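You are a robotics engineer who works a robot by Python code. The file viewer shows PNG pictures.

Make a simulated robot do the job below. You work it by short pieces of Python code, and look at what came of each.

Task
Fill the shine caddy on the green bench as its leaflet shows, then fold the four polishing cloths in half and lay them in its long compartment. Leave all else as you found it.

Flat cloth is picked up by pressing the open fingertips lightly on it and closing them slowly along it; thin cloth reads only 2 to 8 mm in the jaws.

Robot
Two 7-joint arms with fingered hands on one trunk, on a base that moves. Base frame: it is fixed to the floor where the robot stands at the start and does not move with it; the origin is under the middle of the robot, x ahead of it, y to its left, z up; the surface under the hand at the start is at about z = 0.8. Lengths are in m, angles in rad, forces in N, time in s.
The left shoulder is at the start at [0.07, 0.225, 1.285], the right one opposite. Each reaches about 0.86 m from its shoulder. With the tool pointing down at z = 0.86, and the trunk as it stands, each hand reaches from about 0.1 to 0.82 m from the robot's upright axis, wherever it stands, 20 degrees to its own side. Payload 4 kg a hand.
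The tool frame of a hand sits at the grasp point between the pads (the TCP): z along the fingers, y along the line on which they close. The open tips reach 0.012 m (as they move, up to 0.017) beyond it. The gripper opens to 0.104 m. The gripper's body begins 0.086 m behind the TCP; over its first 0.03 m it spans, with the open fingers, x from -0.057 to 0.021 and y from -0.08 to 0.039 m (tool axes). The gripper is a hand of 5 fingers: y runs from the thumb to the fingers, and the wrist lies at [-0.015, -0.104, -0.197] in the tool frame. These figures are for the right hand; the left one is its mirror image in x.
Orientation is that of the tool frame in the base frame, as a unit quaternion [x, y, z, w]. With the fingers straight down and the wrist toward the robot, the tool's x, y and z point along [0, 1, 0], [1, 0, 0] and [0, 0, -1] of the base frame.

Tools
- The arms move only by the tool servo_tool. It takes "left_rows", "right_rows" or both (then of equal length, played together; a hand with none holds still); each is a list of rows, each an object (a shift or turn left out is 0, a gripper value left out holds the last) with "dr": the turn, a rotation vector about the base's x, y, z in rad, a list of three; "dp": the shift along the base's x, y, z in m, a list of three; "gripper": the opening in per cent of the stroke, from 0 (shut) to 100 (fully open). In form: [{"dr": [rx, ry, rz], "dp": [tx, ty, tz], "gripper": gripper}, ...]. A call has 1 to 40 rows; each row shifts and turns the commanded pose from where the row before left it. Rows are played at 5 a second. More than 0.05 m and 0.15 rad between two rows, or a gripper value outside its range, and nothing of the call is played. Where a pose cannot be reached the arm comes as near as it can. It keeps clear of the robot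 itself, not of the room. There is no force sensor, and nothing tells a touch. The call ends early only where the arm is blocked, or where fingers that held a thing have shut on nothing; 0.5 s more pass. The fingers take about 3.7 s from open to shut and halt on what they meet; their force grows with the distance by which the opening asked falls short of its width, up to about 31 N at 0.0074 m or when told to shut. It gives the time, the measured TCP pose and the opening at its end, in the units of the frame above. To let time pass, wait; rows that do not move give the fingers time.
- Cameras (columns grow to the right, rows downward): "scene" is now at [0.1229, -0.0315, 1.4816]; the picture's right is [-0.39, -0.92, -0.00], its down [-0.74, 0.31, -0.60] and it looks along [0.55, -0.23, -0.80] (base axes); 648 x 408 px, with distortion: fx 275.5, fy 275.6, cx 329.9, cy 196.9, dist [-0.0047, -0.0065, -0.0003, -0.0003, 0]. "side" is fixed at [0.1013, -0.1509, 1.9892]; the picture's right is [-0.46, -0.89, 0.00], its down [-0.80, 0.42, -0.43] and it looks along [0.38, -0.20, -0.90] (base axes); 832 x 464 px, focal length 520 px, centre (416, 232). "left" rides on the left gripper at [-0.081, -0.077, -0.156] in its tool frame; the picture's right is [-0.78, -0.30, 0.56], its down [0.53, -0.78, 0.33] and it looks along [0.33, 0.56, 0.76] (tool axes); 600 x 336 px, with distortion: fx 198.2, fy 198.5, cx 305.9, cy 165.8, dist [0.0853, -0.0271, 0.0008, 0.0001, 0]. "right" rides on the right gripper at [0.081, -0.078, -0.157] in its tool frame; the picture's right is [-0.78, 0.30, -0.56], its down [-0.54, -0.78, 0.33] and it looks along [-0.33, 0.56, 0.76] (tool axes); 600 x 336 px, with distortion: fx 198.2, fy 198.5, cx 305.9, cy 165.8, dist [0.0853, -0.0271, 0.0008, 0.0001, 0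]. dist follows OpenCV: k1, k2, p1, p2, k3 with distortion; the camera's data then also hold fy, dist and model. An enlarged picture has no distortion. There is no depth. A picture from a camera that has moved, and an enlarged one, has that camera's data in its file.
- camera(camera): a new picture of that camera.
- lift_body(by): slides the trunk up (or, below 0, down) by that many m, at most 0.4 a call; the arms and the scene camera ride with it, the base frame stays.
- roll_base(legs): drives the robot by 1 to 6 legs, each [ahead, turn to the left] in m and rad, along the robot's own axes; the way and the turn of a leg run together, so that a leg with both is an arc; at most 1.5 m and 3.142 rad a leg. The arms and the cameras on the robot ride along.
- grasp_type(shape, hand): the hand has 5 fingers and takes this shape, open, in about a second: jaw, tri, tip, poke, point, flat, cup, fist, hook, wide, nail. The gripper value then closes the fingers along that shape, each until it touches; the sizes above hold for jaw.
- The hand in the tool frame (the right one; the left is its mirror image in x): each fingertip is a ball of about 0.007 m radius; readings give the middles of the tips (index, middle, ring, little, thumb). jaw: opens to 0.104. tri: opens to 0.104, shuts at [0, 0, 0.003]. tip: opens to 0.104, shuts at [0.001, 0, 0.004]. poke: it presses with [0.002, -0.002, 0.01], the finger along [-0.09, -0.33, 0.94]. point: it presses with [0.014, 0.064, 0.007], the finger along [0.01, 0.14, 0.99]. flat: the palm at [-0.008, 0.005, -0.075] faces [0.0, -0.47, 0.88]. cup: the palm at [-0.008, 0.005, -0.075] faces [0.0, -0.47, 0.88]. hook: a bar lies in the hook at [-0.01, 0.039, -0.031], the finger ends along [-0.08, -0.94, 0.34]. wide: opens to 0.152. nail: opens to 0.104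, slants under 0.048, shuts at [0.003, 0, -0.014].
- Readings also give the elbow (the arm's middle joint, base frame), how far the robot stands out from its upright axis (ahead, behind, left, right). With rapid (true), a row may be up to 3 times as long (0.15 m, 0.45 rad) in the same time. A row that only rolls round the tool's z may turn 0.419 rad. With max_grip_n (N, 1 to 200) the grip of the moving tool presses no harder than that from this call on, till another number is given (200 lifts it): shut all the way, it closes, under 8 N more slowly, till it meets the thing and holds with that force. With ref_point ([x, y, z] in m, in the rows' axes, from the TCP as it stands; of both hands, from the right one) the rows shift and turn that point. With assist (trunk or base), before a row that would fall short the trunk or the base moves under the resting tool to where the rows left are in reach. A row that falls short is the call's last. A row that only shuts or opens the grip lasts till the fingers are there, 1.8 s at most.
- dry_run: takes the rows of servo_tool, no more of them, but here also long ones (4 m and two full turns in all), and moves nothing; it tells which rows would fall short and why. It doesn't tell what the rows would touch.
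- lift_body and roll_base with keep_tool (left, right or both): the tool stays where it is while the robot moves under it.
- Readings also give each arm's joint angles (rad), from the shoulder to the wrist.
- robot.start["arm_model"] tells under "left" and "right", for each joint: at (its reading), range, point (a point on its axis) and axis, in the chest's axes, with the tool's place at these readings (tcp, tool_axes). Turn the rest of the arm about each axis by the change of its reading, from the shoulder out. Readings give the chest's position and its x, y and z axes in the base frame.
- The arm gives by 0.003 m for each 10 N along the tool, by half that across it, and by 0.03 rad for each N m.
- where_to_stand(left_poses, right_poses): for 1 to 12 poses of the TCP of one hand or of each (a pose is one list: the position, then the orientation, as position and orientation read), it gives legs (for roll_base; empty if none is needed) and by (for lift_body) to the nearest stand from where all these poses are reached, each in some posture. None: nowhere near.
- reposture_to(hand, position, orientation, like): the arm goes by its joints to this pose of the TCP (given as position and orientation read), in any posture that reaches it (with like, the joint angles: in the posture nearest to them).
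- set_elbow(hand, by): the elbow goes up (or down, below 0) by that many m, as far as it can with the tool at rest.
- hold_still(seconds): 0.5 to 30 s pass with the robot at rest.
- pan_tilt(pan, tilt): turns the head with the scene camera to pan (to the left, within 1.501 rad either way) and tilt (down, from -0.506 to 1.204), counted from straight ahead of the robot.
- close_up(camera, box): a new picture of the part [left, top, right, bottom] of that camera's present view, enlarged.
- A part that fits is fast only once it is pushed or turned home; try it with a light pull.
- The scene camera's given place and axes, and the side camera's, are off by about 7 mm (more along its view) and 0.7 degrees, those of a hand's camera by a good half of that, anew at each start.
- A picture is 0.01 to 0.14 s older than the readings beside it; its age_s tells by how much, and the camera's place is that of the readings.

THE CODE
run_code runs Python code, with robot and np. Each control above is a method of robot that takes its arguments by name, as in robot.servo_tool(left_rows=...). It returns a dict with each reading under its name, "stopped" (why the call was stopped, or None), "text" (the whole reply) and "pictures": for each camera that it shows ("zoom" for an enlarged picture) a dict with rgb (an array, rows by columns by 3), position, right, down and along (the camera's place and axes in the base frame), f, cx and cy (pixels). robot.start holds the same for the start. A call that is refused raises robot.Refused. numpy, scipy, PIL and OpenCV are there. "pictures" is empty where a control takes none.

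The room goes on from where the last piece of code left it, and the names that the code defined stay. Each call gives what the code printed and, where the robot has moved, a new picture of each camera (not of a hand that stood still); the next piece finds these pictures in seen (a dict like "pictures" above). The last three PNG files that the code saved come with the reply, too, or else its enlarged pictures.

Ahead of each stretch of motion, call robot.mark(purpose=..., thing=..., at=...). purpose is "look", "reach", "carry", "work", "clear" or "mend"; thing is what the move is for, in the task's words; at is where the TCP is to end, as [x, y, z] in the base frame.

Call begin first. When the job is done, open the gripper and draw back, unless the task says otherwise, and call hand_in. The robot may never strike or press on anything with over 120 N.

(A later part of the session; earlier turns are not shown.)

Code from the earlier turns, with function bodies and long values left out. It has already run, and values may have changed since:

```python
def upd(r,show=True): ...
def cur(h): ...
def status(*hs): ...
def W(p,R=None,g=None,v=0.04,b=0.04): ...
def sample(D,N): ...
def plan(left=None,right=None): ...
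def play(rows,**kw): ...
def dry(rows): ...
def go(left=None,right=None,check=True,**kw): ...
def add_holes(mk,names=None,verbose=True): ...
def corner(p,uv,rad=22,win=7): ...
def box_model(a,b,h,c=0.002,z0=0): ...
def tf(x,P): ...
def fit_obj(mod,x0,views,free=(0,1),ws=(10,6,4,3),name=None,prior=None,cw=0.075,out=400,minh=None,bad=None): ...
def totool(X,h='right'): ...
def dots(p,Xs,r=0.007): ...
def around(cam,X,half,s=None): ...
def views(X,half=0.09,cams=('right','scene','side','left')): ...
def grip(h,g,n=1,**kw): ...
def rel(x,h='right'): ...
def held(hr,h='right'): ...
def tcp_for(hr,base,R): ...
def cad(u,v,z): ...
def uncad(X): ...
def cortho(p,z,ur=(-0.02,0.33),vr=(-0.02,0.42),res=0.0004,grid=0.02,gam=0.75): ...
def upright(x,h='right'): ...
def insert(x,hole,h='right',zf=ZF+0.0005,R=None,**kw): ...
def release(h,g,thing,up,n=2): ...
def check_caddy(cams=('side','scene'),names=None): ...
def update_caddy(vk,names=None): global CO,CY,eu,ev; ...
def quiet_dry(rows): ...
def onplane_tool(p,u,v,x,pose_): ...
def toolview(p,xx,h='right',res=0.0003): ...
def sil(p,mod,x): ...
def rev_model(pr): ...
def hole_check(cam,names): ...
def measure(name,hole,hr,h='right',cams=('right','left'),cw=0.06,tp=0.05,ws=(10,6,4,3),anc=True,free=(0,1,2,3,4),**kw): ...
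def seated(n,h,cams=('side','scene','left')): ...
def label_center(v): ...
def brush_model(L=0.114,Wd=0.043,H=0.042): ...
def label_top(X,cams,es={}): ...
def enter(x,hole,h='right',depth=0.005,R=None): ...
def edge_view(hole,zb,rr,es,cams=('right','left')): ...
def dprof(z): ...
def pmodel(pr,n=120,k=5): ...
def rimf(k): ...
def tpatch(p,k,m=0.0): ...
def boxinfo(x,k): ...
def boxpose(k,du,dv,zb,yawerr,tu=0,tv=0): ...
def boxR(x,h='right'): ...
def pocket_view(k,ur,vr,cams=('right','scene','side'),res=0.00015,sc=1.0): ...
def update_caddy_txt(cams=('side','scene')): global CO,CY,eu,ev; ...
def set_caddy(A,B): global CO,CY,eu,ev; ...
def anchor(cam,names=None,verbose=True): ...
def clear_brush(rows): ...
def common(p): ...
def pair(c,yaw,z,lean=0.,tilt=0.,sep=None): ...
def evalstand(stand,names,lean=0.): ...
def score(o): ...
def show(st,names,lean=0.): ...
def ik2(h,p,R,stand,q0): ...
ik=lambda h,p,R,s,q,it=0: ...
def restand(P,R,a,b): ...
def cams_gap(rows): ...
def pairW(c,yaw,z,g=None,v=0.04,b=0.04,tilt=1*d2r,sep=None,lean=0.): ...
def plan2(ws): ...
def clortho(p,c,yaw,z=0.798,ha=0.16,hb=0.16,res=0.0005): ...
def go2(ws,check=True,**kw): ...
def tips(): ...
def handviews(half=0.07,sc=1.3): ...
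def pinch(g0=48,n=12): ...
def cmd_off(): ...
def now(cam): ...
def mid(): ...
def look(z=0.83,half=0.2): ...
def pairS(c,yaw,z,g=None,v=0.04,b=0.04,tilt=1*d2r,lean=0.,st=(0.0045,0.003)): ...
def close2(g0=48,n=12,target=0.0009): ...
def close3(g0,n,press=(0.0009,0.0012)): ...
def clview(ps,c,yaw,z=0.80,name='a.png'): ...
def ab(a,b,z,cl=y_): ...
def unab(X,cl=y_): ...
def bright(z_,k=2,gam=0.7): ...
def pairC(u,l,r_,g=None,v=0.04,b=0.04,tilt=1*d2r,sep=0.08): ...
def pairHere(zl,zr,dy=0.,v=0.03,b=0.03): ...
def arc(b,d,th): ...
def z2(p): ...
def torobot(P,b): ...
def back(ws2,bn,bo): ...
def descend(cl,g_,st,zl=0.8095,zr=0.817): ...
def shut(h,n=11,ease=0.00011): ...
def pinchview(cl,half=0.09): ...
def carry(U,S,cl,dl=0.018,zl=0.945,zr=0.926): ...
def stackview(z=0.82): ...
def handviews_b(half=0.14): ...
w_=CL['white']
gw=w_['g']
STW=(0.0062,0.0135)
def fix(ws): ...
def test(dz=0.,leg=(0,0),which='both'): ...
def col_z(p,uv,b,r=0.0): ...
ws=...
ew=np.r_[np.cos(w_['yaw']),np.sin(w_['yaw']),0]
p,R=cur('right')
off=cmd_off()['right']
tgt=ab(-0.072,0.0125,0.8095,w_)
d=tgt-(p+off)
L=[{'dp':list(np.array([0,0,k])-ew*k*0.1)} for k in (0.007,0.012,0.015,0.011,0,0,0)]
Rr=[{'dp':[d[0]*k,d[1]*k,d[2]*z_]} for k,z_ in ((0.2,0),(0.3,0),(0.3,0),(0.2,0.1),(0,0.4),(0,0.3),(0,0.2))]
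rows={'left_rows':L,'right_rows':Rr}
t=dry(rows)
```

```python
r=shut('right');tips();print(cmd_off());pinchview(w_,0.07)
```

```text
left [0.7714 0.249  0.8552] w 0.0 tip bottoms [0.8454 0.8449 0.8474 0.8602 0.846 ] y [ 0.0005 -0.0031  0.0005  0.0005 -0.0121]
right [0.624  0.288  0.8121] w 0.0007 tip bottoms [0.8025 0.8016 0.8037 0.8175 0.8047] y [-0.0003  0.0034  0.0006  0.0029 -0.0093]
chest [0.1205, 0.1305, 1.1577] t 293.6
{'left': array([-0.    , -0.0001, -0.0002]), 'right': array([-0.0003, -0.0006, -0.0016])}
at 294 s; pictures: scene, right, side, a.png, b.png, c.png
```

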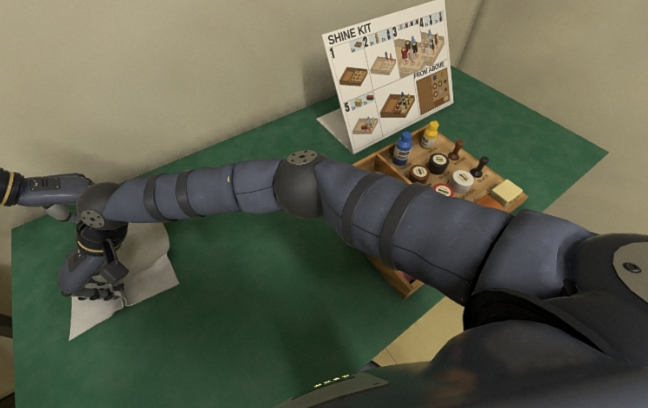

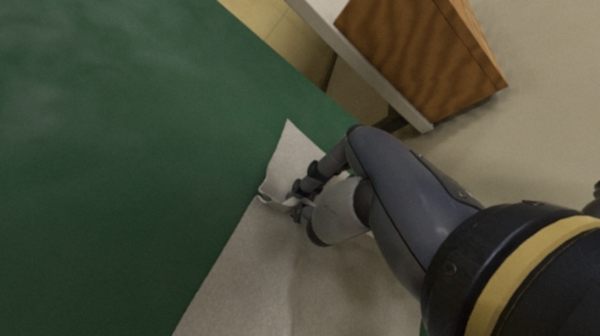

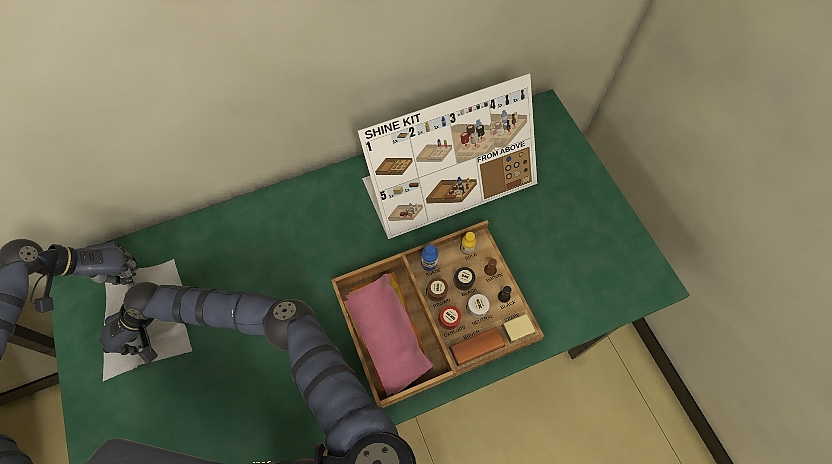

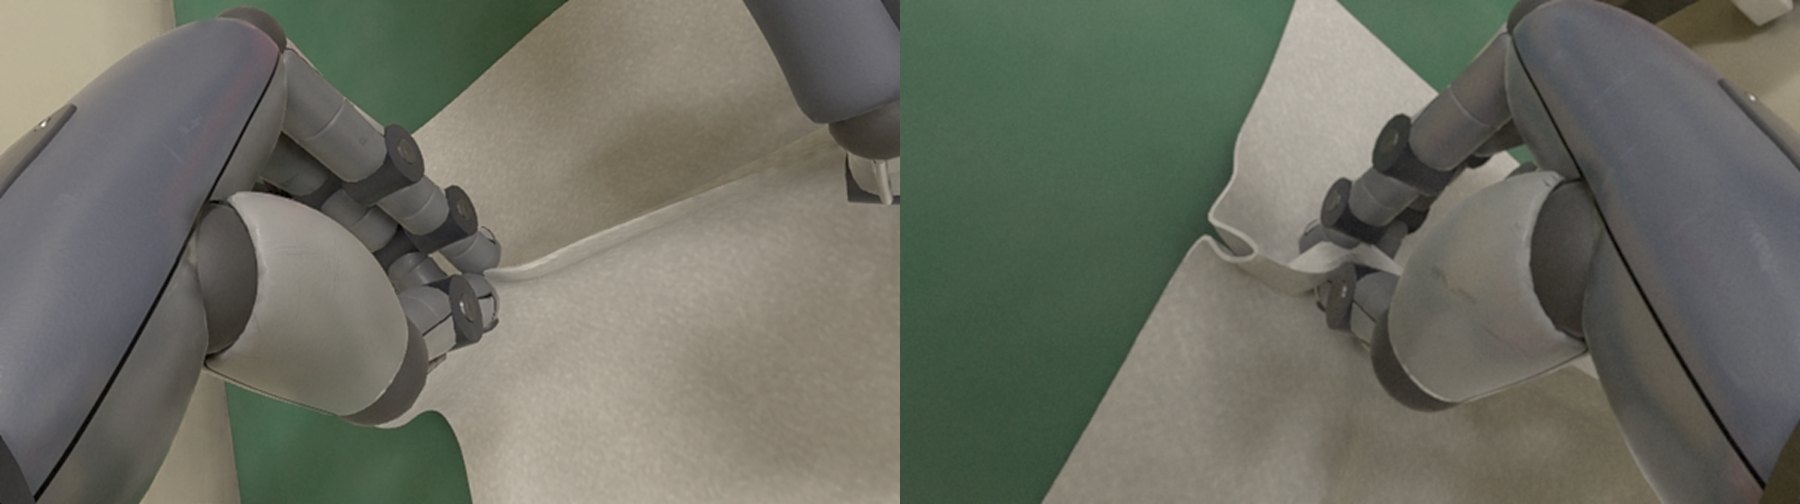

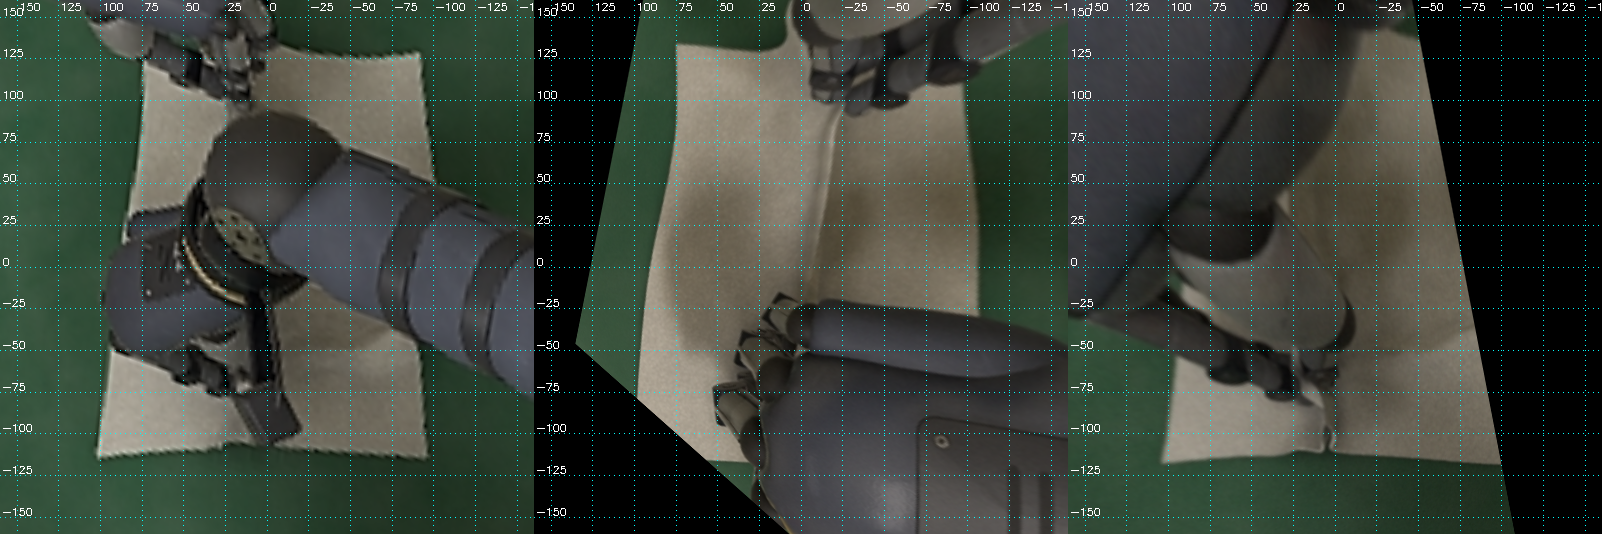

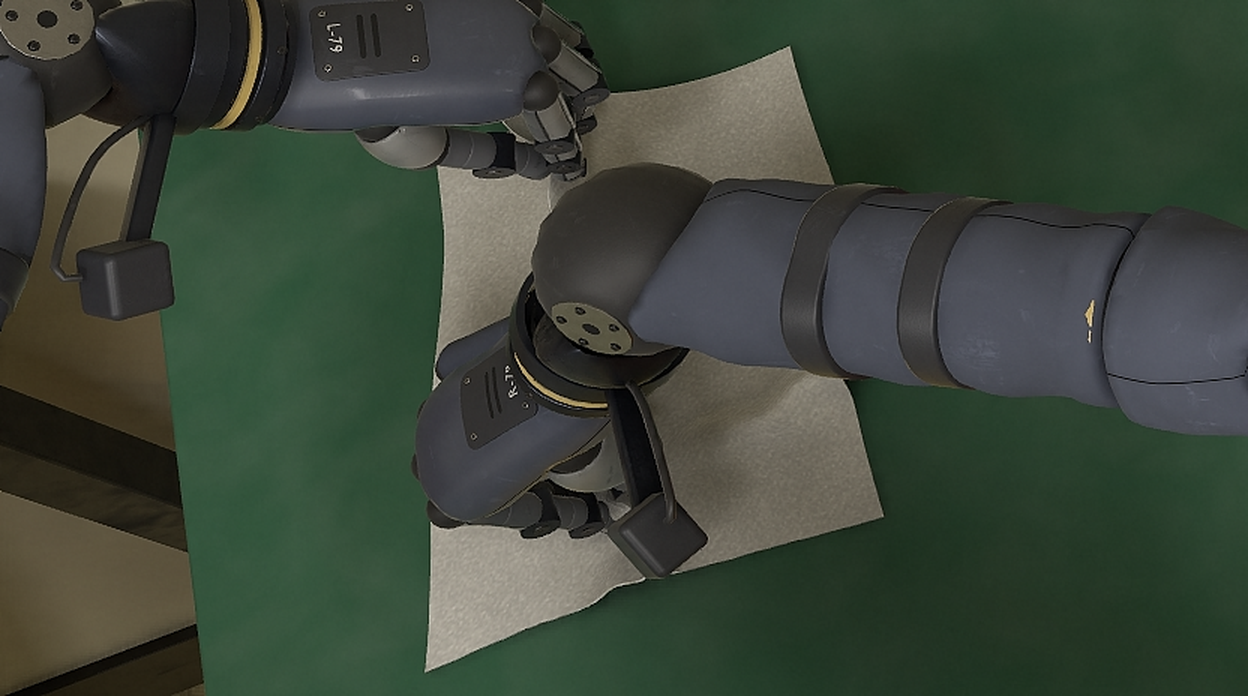

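```python
pl_,Rl=cur('left');pr_,Rr=cur('right')
ws=[(W(pl_+[0.002,0,0.02],Rl,None,0.014,0.02),W(pr_+[-0.002,0,0.044],Rr,None,0.014,0.02))]
r=go2(ws);tips();handviews(0.14)
def carry(U,S,zl=0.945,zr=0.924):
    off=cmd_off()
    ws=[pairHere(zl-0.004,zr-0.004,v=0.025,b=0.025),pairC(U+0.06,(0.58,zl),(0.58,zr),v=0.045,sep=S,b=0.06),pairC(U,(0.455,zl-0.01),(0.46,zr-0.008),v=0.035,sep=S,b=0.03),pairC(U,(0.366,0.914),(0.378,0.90),v=0.03,sep=S),pairC(U,(0.305,0.883),(0.322,0.875),v=0.02,sep=S)]
    for w in ws: w[0]['p']=w[0]['p']-off['left'];w[1]['p']=w[1]['p']-off['right']
    return ws
ws=carry(0.157,0.078);rows=plan2(ws);print(len(rows['left_rows']),dry(rows))
```

```text
left [0.7736 0.2497 0.8751] w 0.0 tip bottoms [0.8653 0.8647 0.8672 0.88   0.8659] y [ 0.0005 -0.0031  0.0005  0.0005 -0.0121]
right [0.6224 0.2879 0.854 ] w 0.0007 tip bottoms [0.8444 0.8435 0.8456 0.8594 0.8466] y [-0.0003  0.0034  0.0006  0.0029 -0.0093]
chest [0.121, 0.1306, 1.1577] t 294.9
23 every row is in reach
left fingertips at the last pose, as now bent (base frame): [[0.479, -0.251, 0.88], [0.496, -0.249, 0.88], [0.512, -0.254, 0.882], [0.527, -0.256, 0.895], [0.485, -0.24, 0.881]]
right fingertips at the last pose, as now bent (base frame): [[0.325, -0.222, 0.872], [0.339, -0.219, 0.872], [0.359, -0.225, 0.874], [0.373, -0.224, 0.887], [0.332, -0.232, 0.875]]
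at 295 s; pictures: scene, right, left, side, a.png
```

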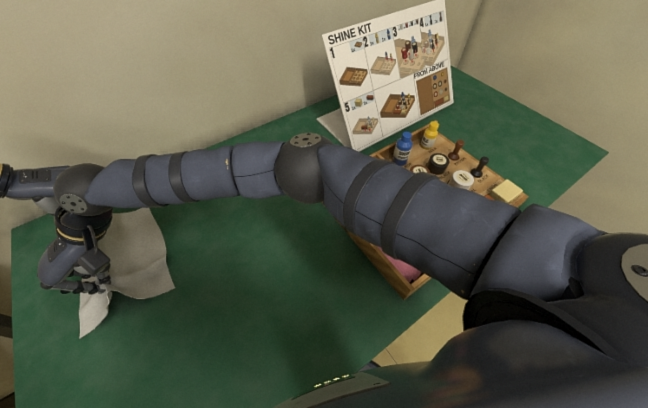

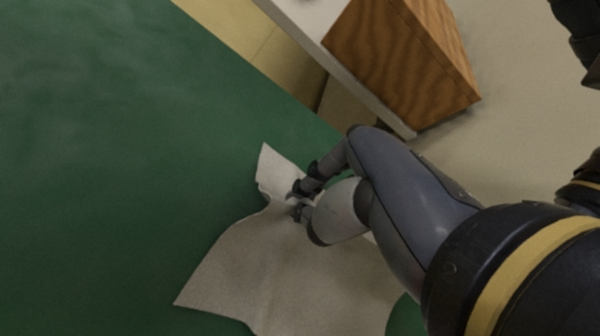

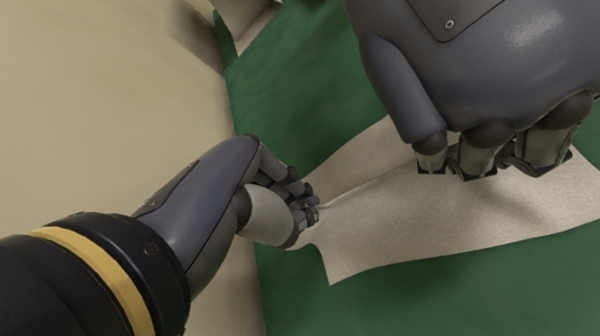

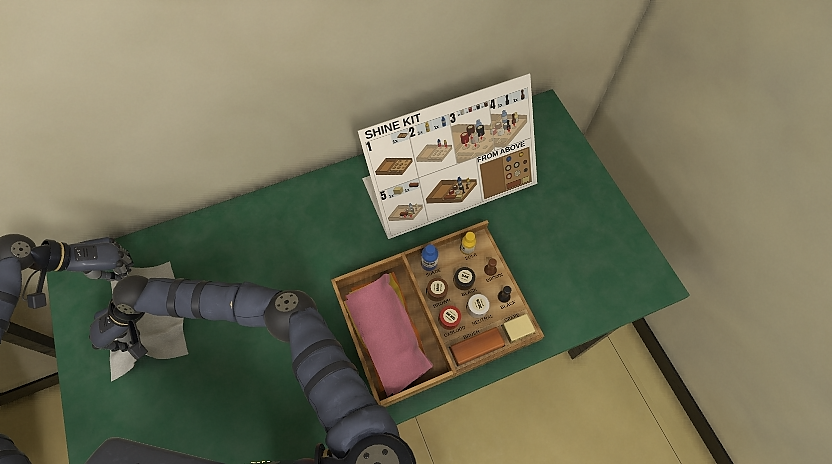

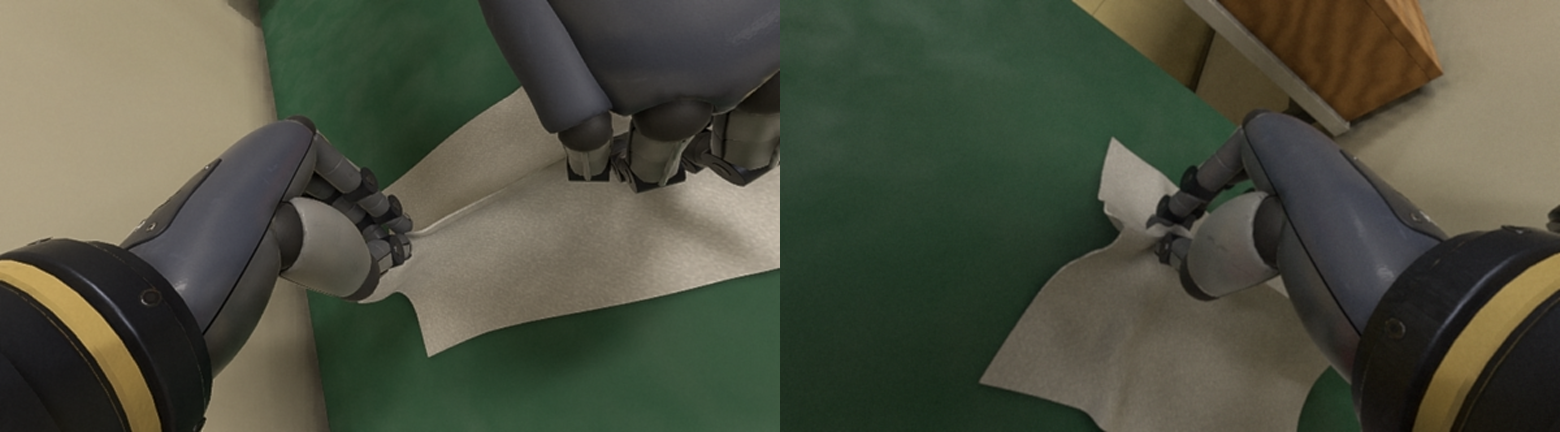

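```python
robot.mark(purpose='carry',thing='white polishing cloth',at=list(np.round(cad(0.079,0.285,0.85),3)))
r=play(rows);tips();status();stackview(0.825)
```

```text
left [ 0.4843 -0.2522  0.8827] w 0.0 tip bottoms [0.8729 0.8723 0.8748 0.8874 0.8737] y [ 0.0005 -0.0031  0.0005  0.0005 -0.0121]
right [ 0.3303 -0.2226  0.8753] w 0.0005 tip bottoms [0.8657 0.8648 0.8669 0.8806 0.8678] y [-0.0003  0.0034  0.0006  0.0029 -0.0093]
chest [0.1209, 0.1301, 1.1583] t 299.9
left [ 0.4843 -0.2522  0.8827] yaw -94.8 z [-0.0025 -0.0119 -0.9999] w 0.0 q [1.347, -0.173, -1.55, 1.244, 1.306, -0.899, 0.066] elb [0.531, 0.163, 1.088]
right [ 0.3303 -0.2226  0.8753] yaw 85.6 z [ 0.0008  0.022  -0.9998] w 0.0005 q [1.18, 1.553, -1.496, 2.21, 2.049, -1.091, -1.353] elb [0.053, -0.428, 1.15]
t 299.9 base [0.1213, 0.1283, -0.292] chest [0.1209, 0.1301, 1.1583]
at 300 s; pictures: scene, right, left, side, a.png, b.png, c.png
```

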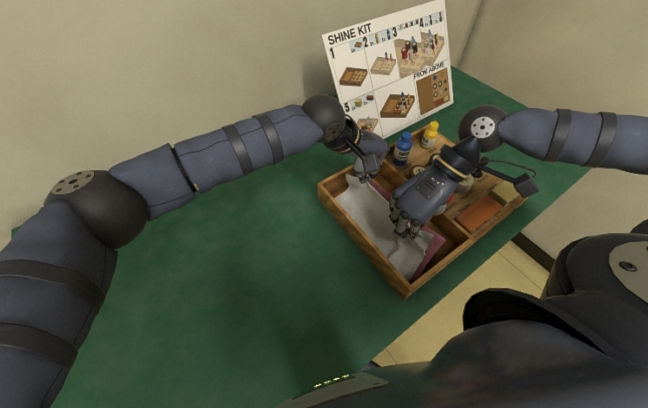

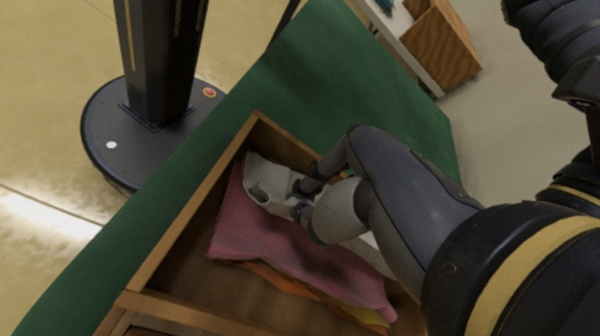

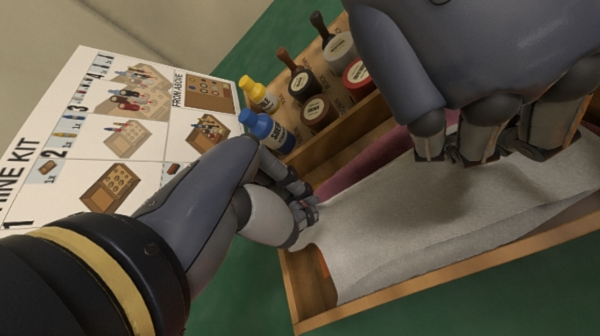

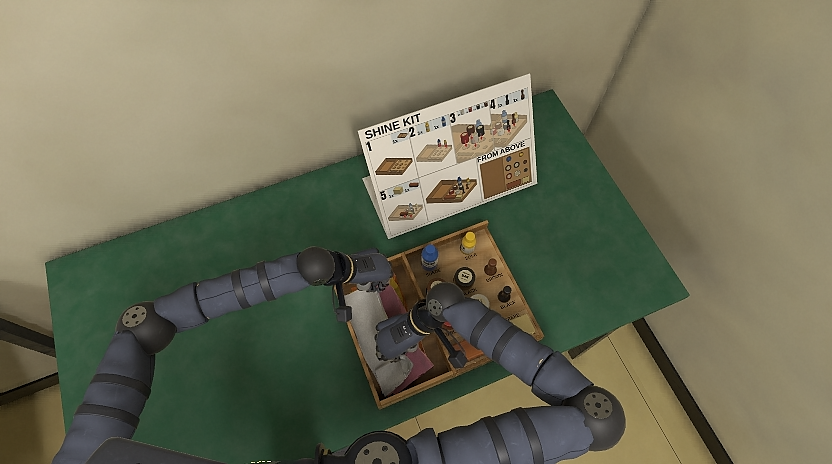

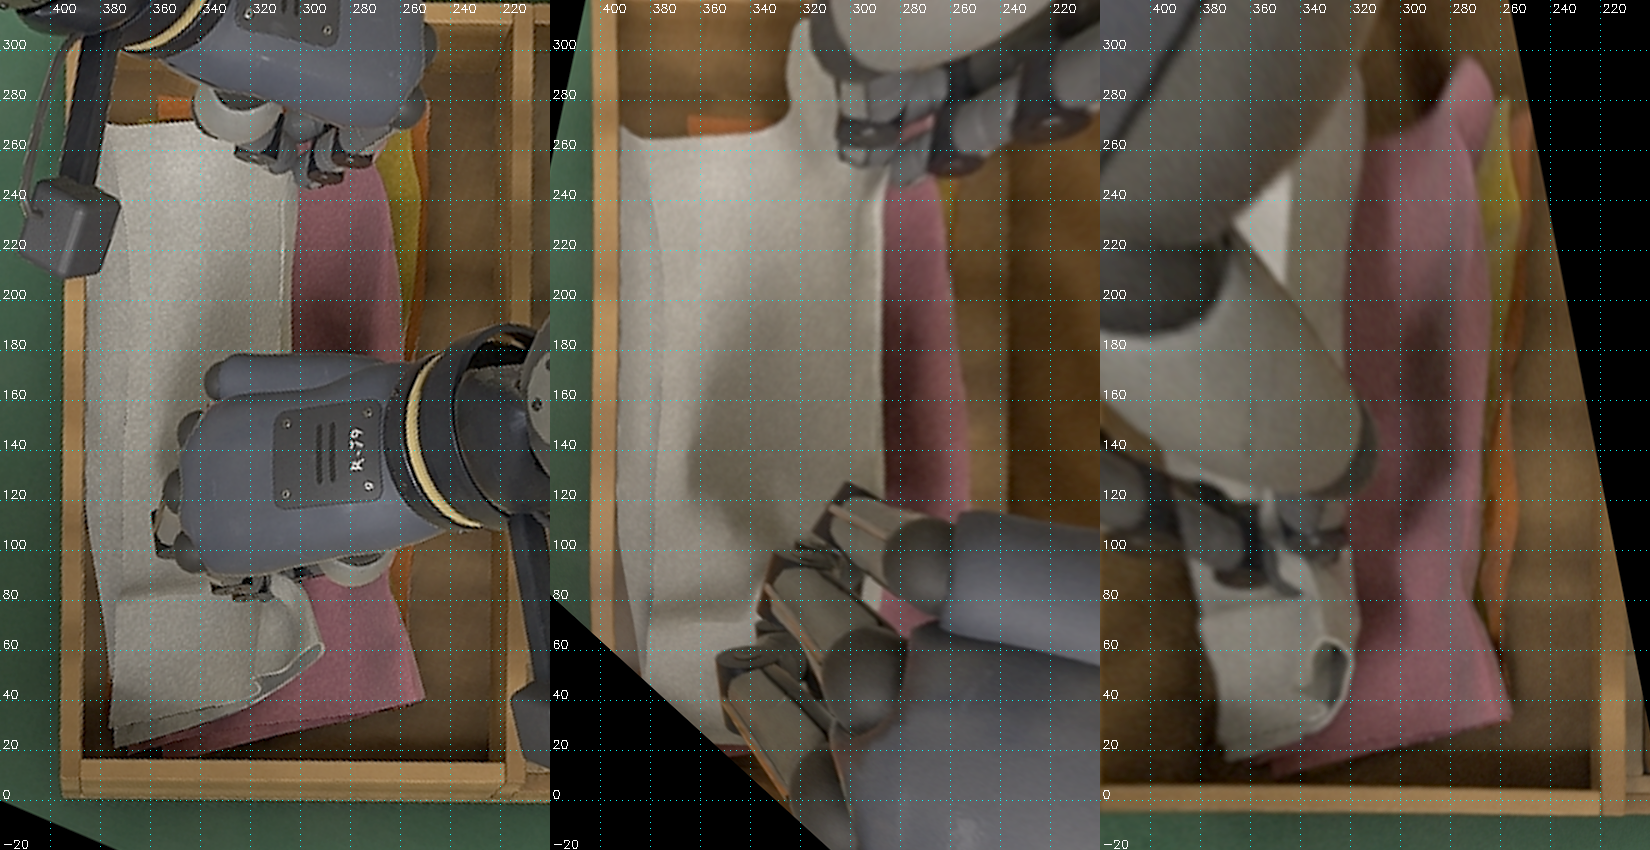

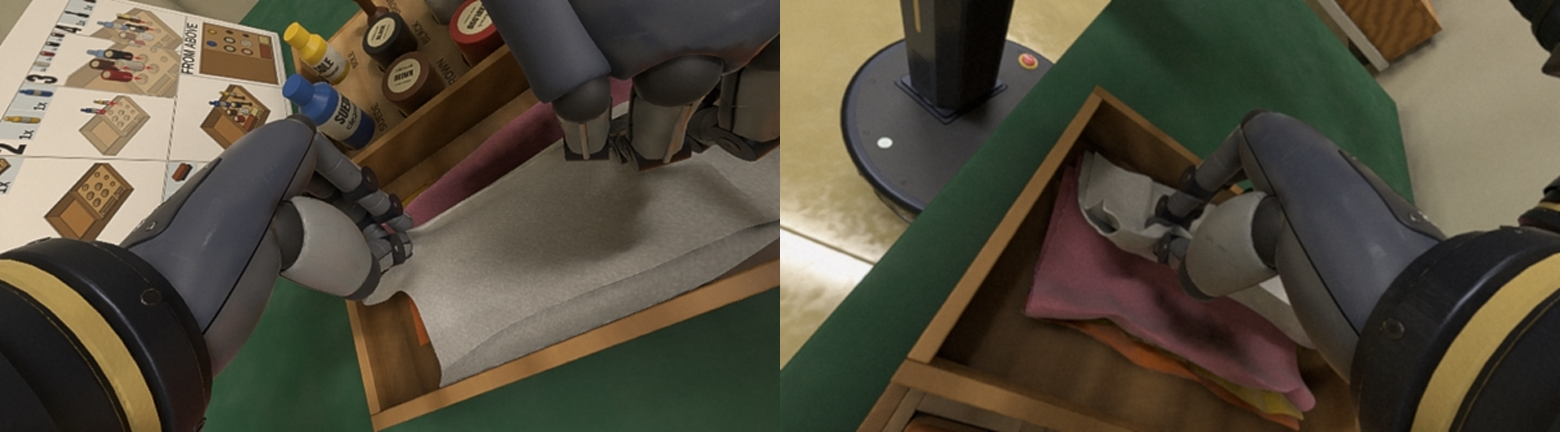

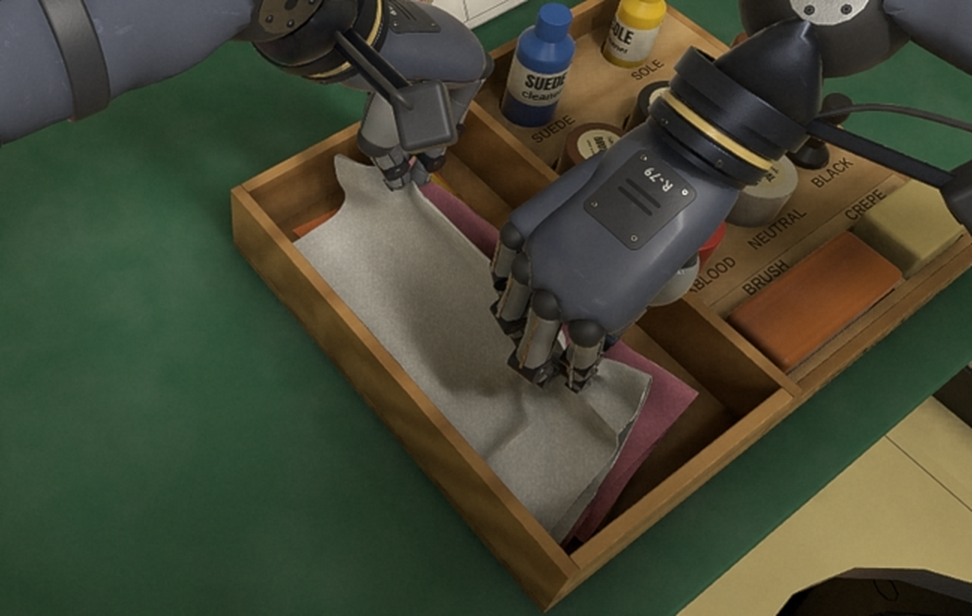

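```python
U4=0.157
ws=[pairC(U4,(0.286,0.863),(0.303,0.861),v=0.015,sep=0.078),pairC(U4,(0.269,0.849),(0.286,0.851),v=0.012,sep=0.078)]
r=go2(ws);tips();stackview(0.825)
```

```text
left [ 0.4812 -0.2873  0.8489] w 0.0 tip bottoms [0.8391 0.8386 0.8411 0.8538 0.8398] y [ 0.0005 -0.0031  0.0005  0.0005 -0.0121]
right [ 0.3271 -0.2591  0.851 ] w 0.0005 tip bottoms [0.8414 0.8405 0.8426 0.8563 0.8436] y [-0.0003  0.0034  0.0006  0.0029 -0.0093]
chest [0.1209, 0.1301, 1.1583] t 301.5
at 301 s; pictures: scene, right, left, side, a.png, b.png, c.png
```

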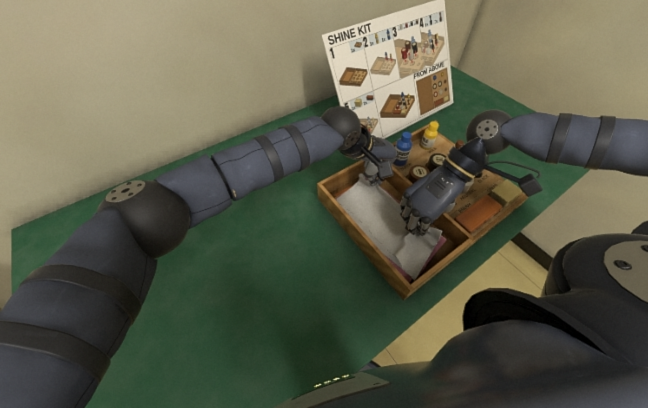

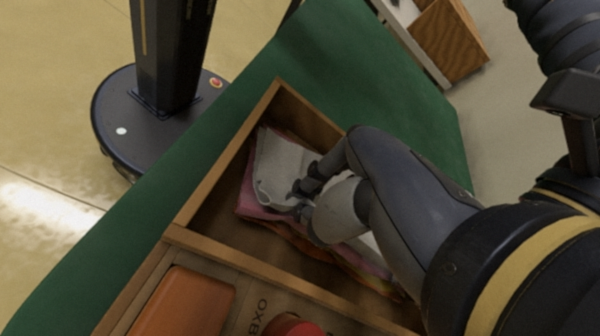

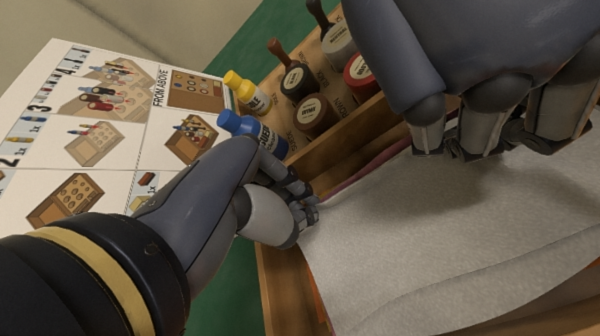

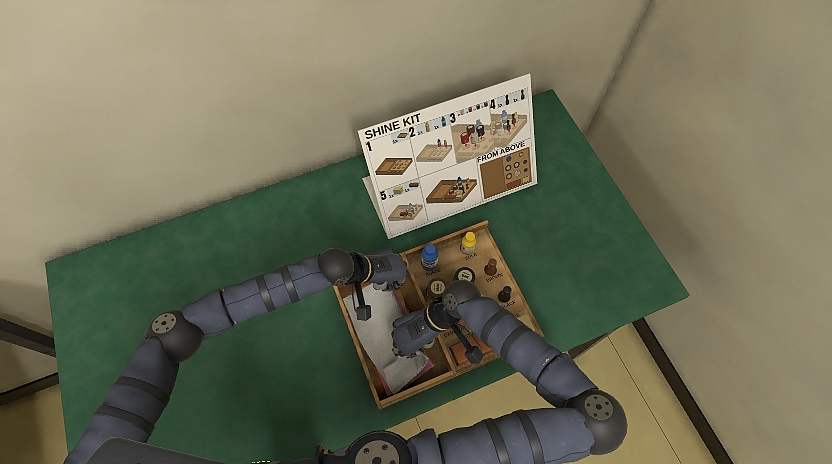

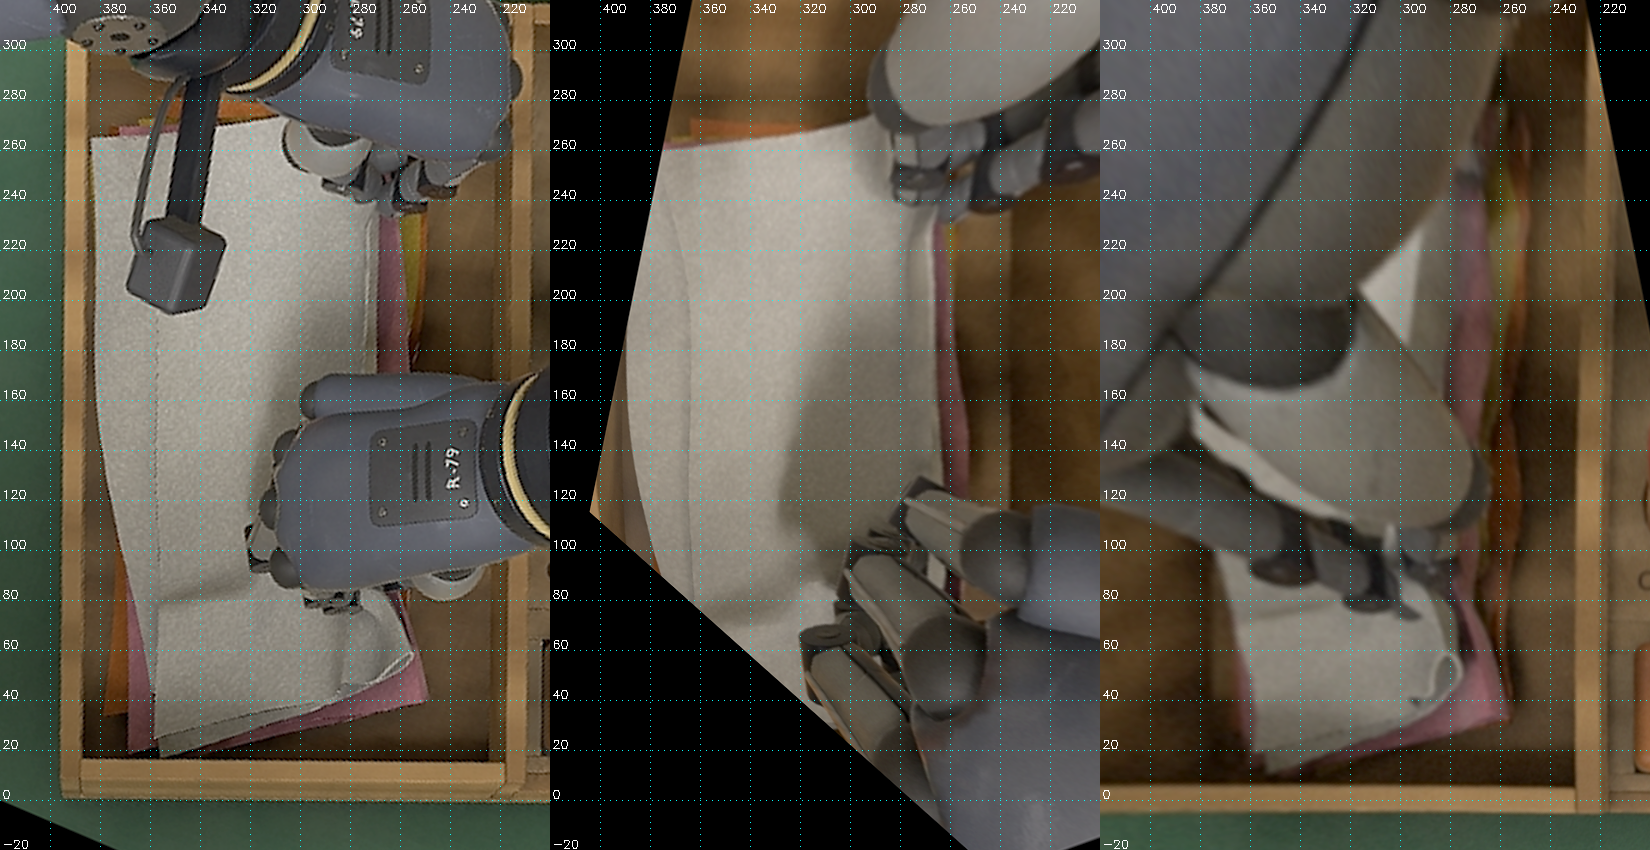

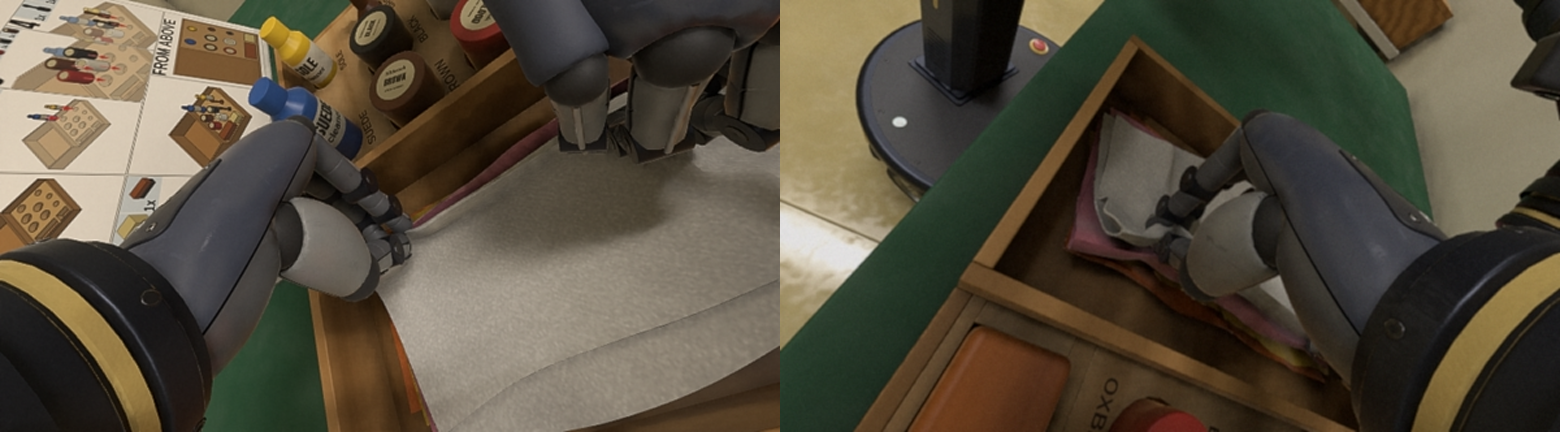

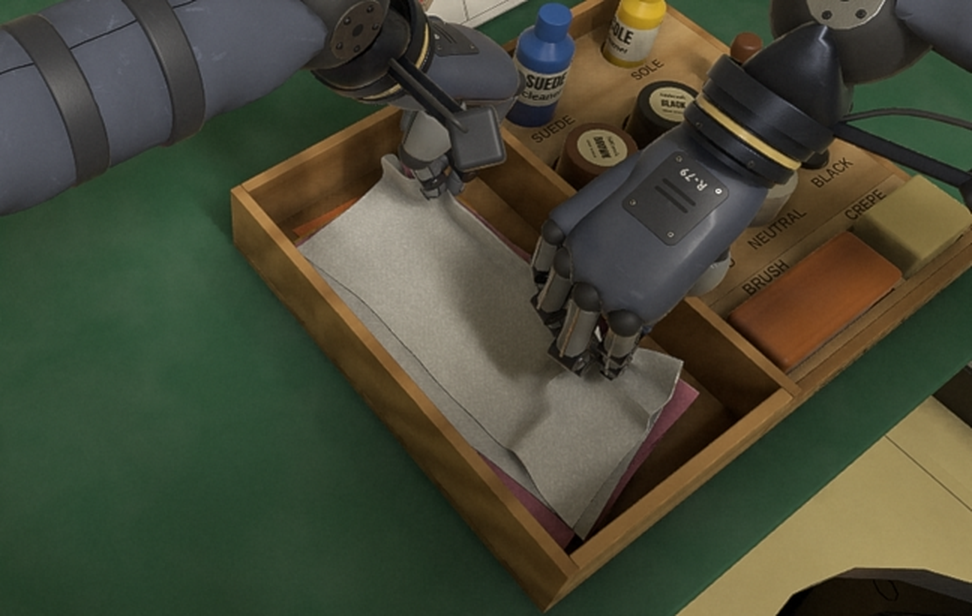

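```python
robot.mark(purpose='clear',thing='white polishing cloth',at=list(np.round(cad(U4-0.078,0.29,0.90),3)))
r=play({'left_rows':[{'gripper':16}],'right_rows':[{'gripper':22}]});tips();stackview(0.83)
```

```text
left [ 0.4828 -0.2869  0.8489] w 0.0158 tip bottoms [0.8379 0.8382 0.8419 0.8538 0.8386] y [ 0.0162  0.0162  0.0162  0.0167 -0.0178]
right [ 0.3277 -0.259   0.8506] w 0.0235 tip bottoms [0.8398 0.8396 0.8448 0.8548 0.8406] y [ 0.0194  0.0191  0.019   0.0205 -0.0199]
chest [0.1209, 0.13, 1.1583] t 302.8
at 303 s; pictures: scene, right, left, side, a.png, b.png, c.png
```

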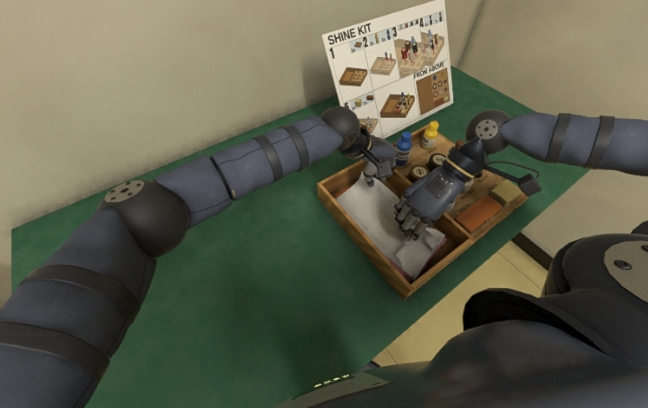

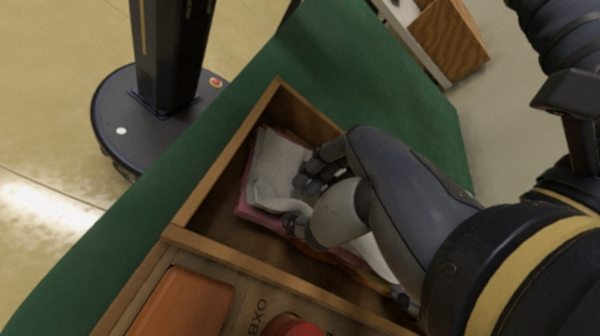

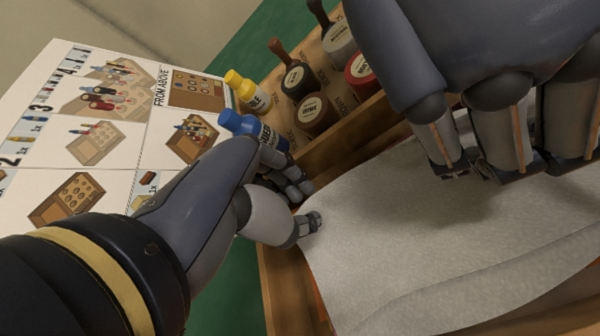

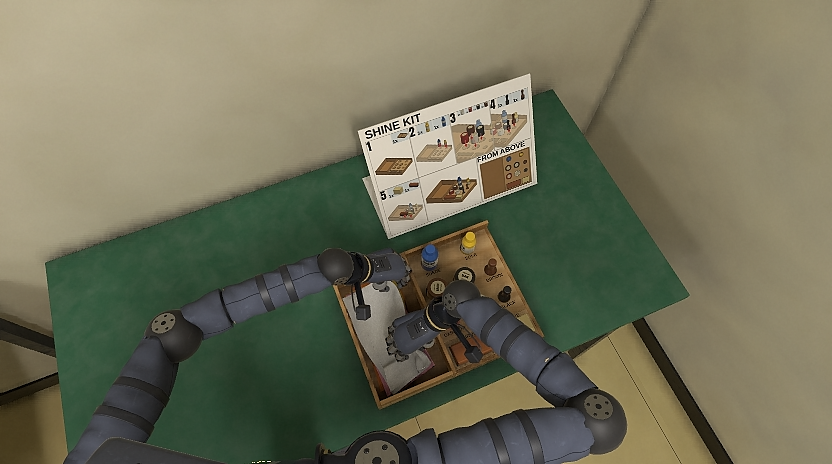

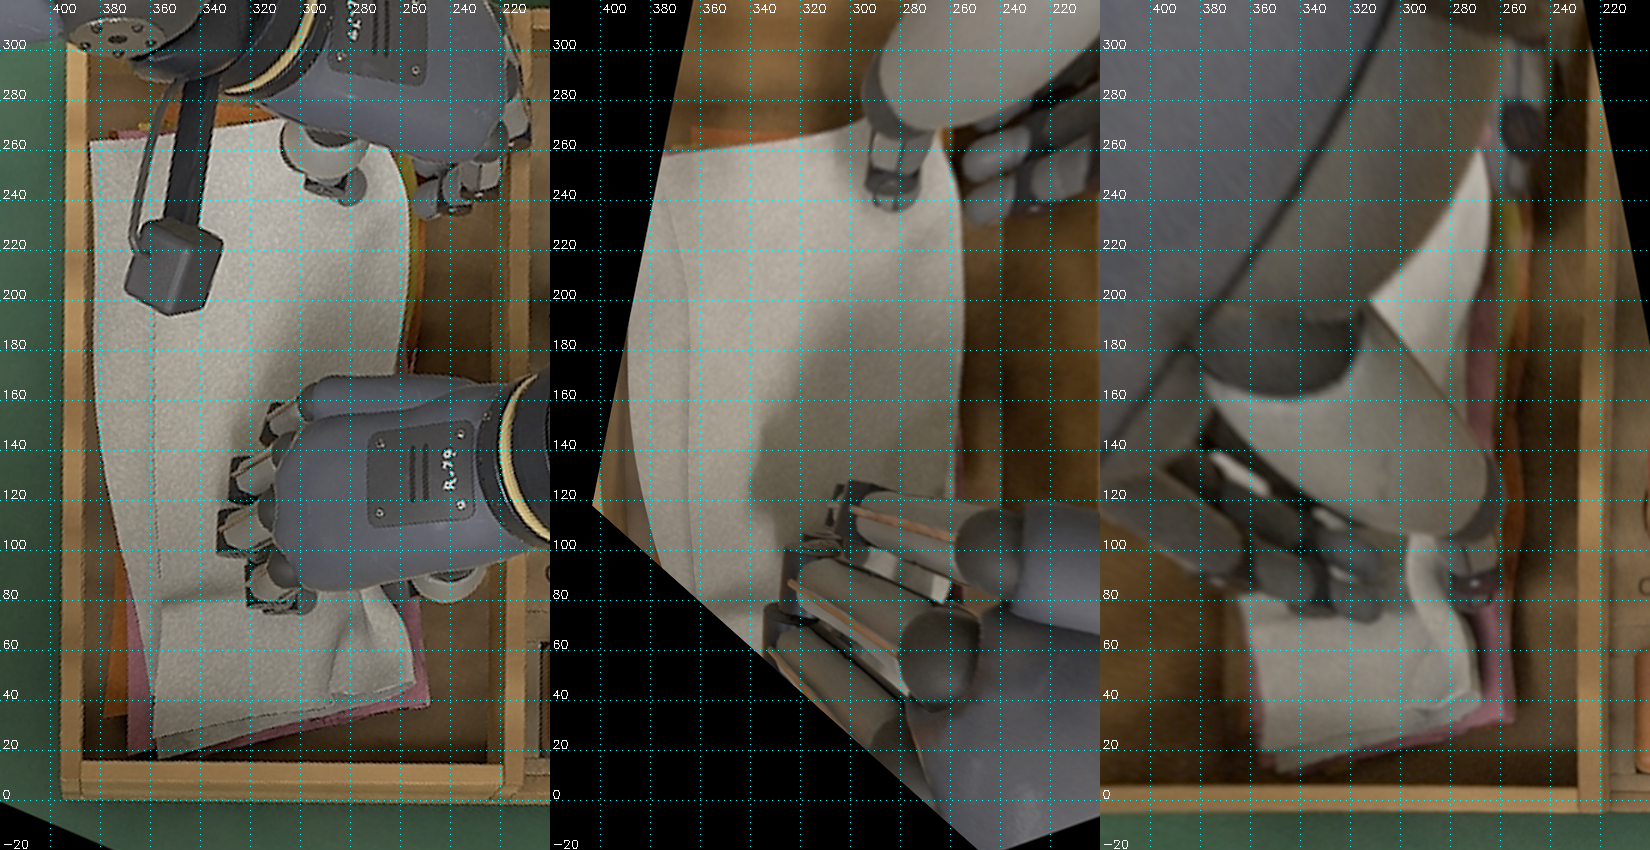

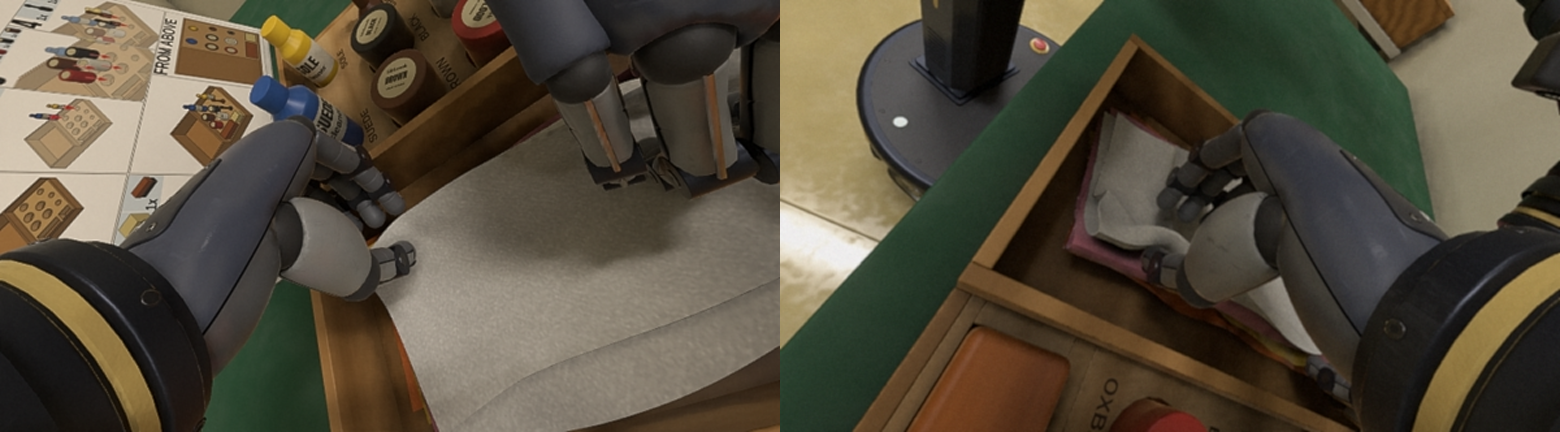

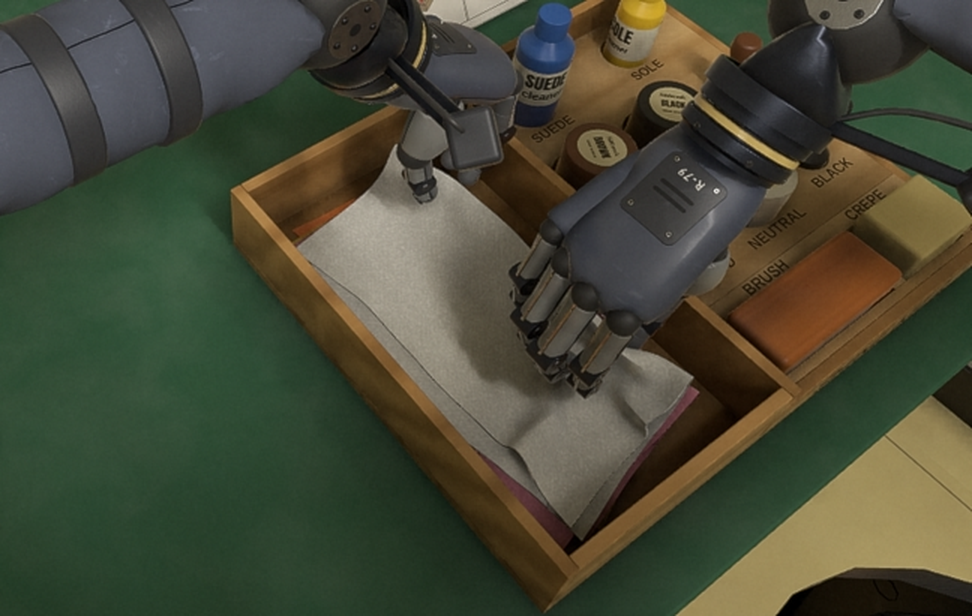

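```python
ws=[pairC(U4,(0.266,0.853),(0.274,0.852),v=0.01,sep=0.078,b=0.01),pairC(U4+0.004,(0.263,0.864),(0.266,0.862),v=0.012,sep=0.078,b=0.01),pairC(U4,(0.285,0.905),(0.285,0.905),v=0.025,sep=0.078)]
r=go2(ws);tips();stackview(0.83)
```

```text
left [ 0.4833 -0.2717  0.9054] w 0.0158 tip bottoms [0.8944 0.8947 0.8984 0.9104 0.8951] y [ 0.0162  0.0162  0.0162  0.0167 -0.0178]
right [ 0.3268 -0.2595  0.9049] w 0.0235 tip bottoms [0.8941 0.8939 0.8991 0.9091 0.8949] y [ 0.0194  0.0191  0.019   0.0205 -0.0199]
chest [0.1208, 0.13, 1.158] t 304.5
at 304 s; pictures: scene, right, left, side, a.png, b.png, c.png
```

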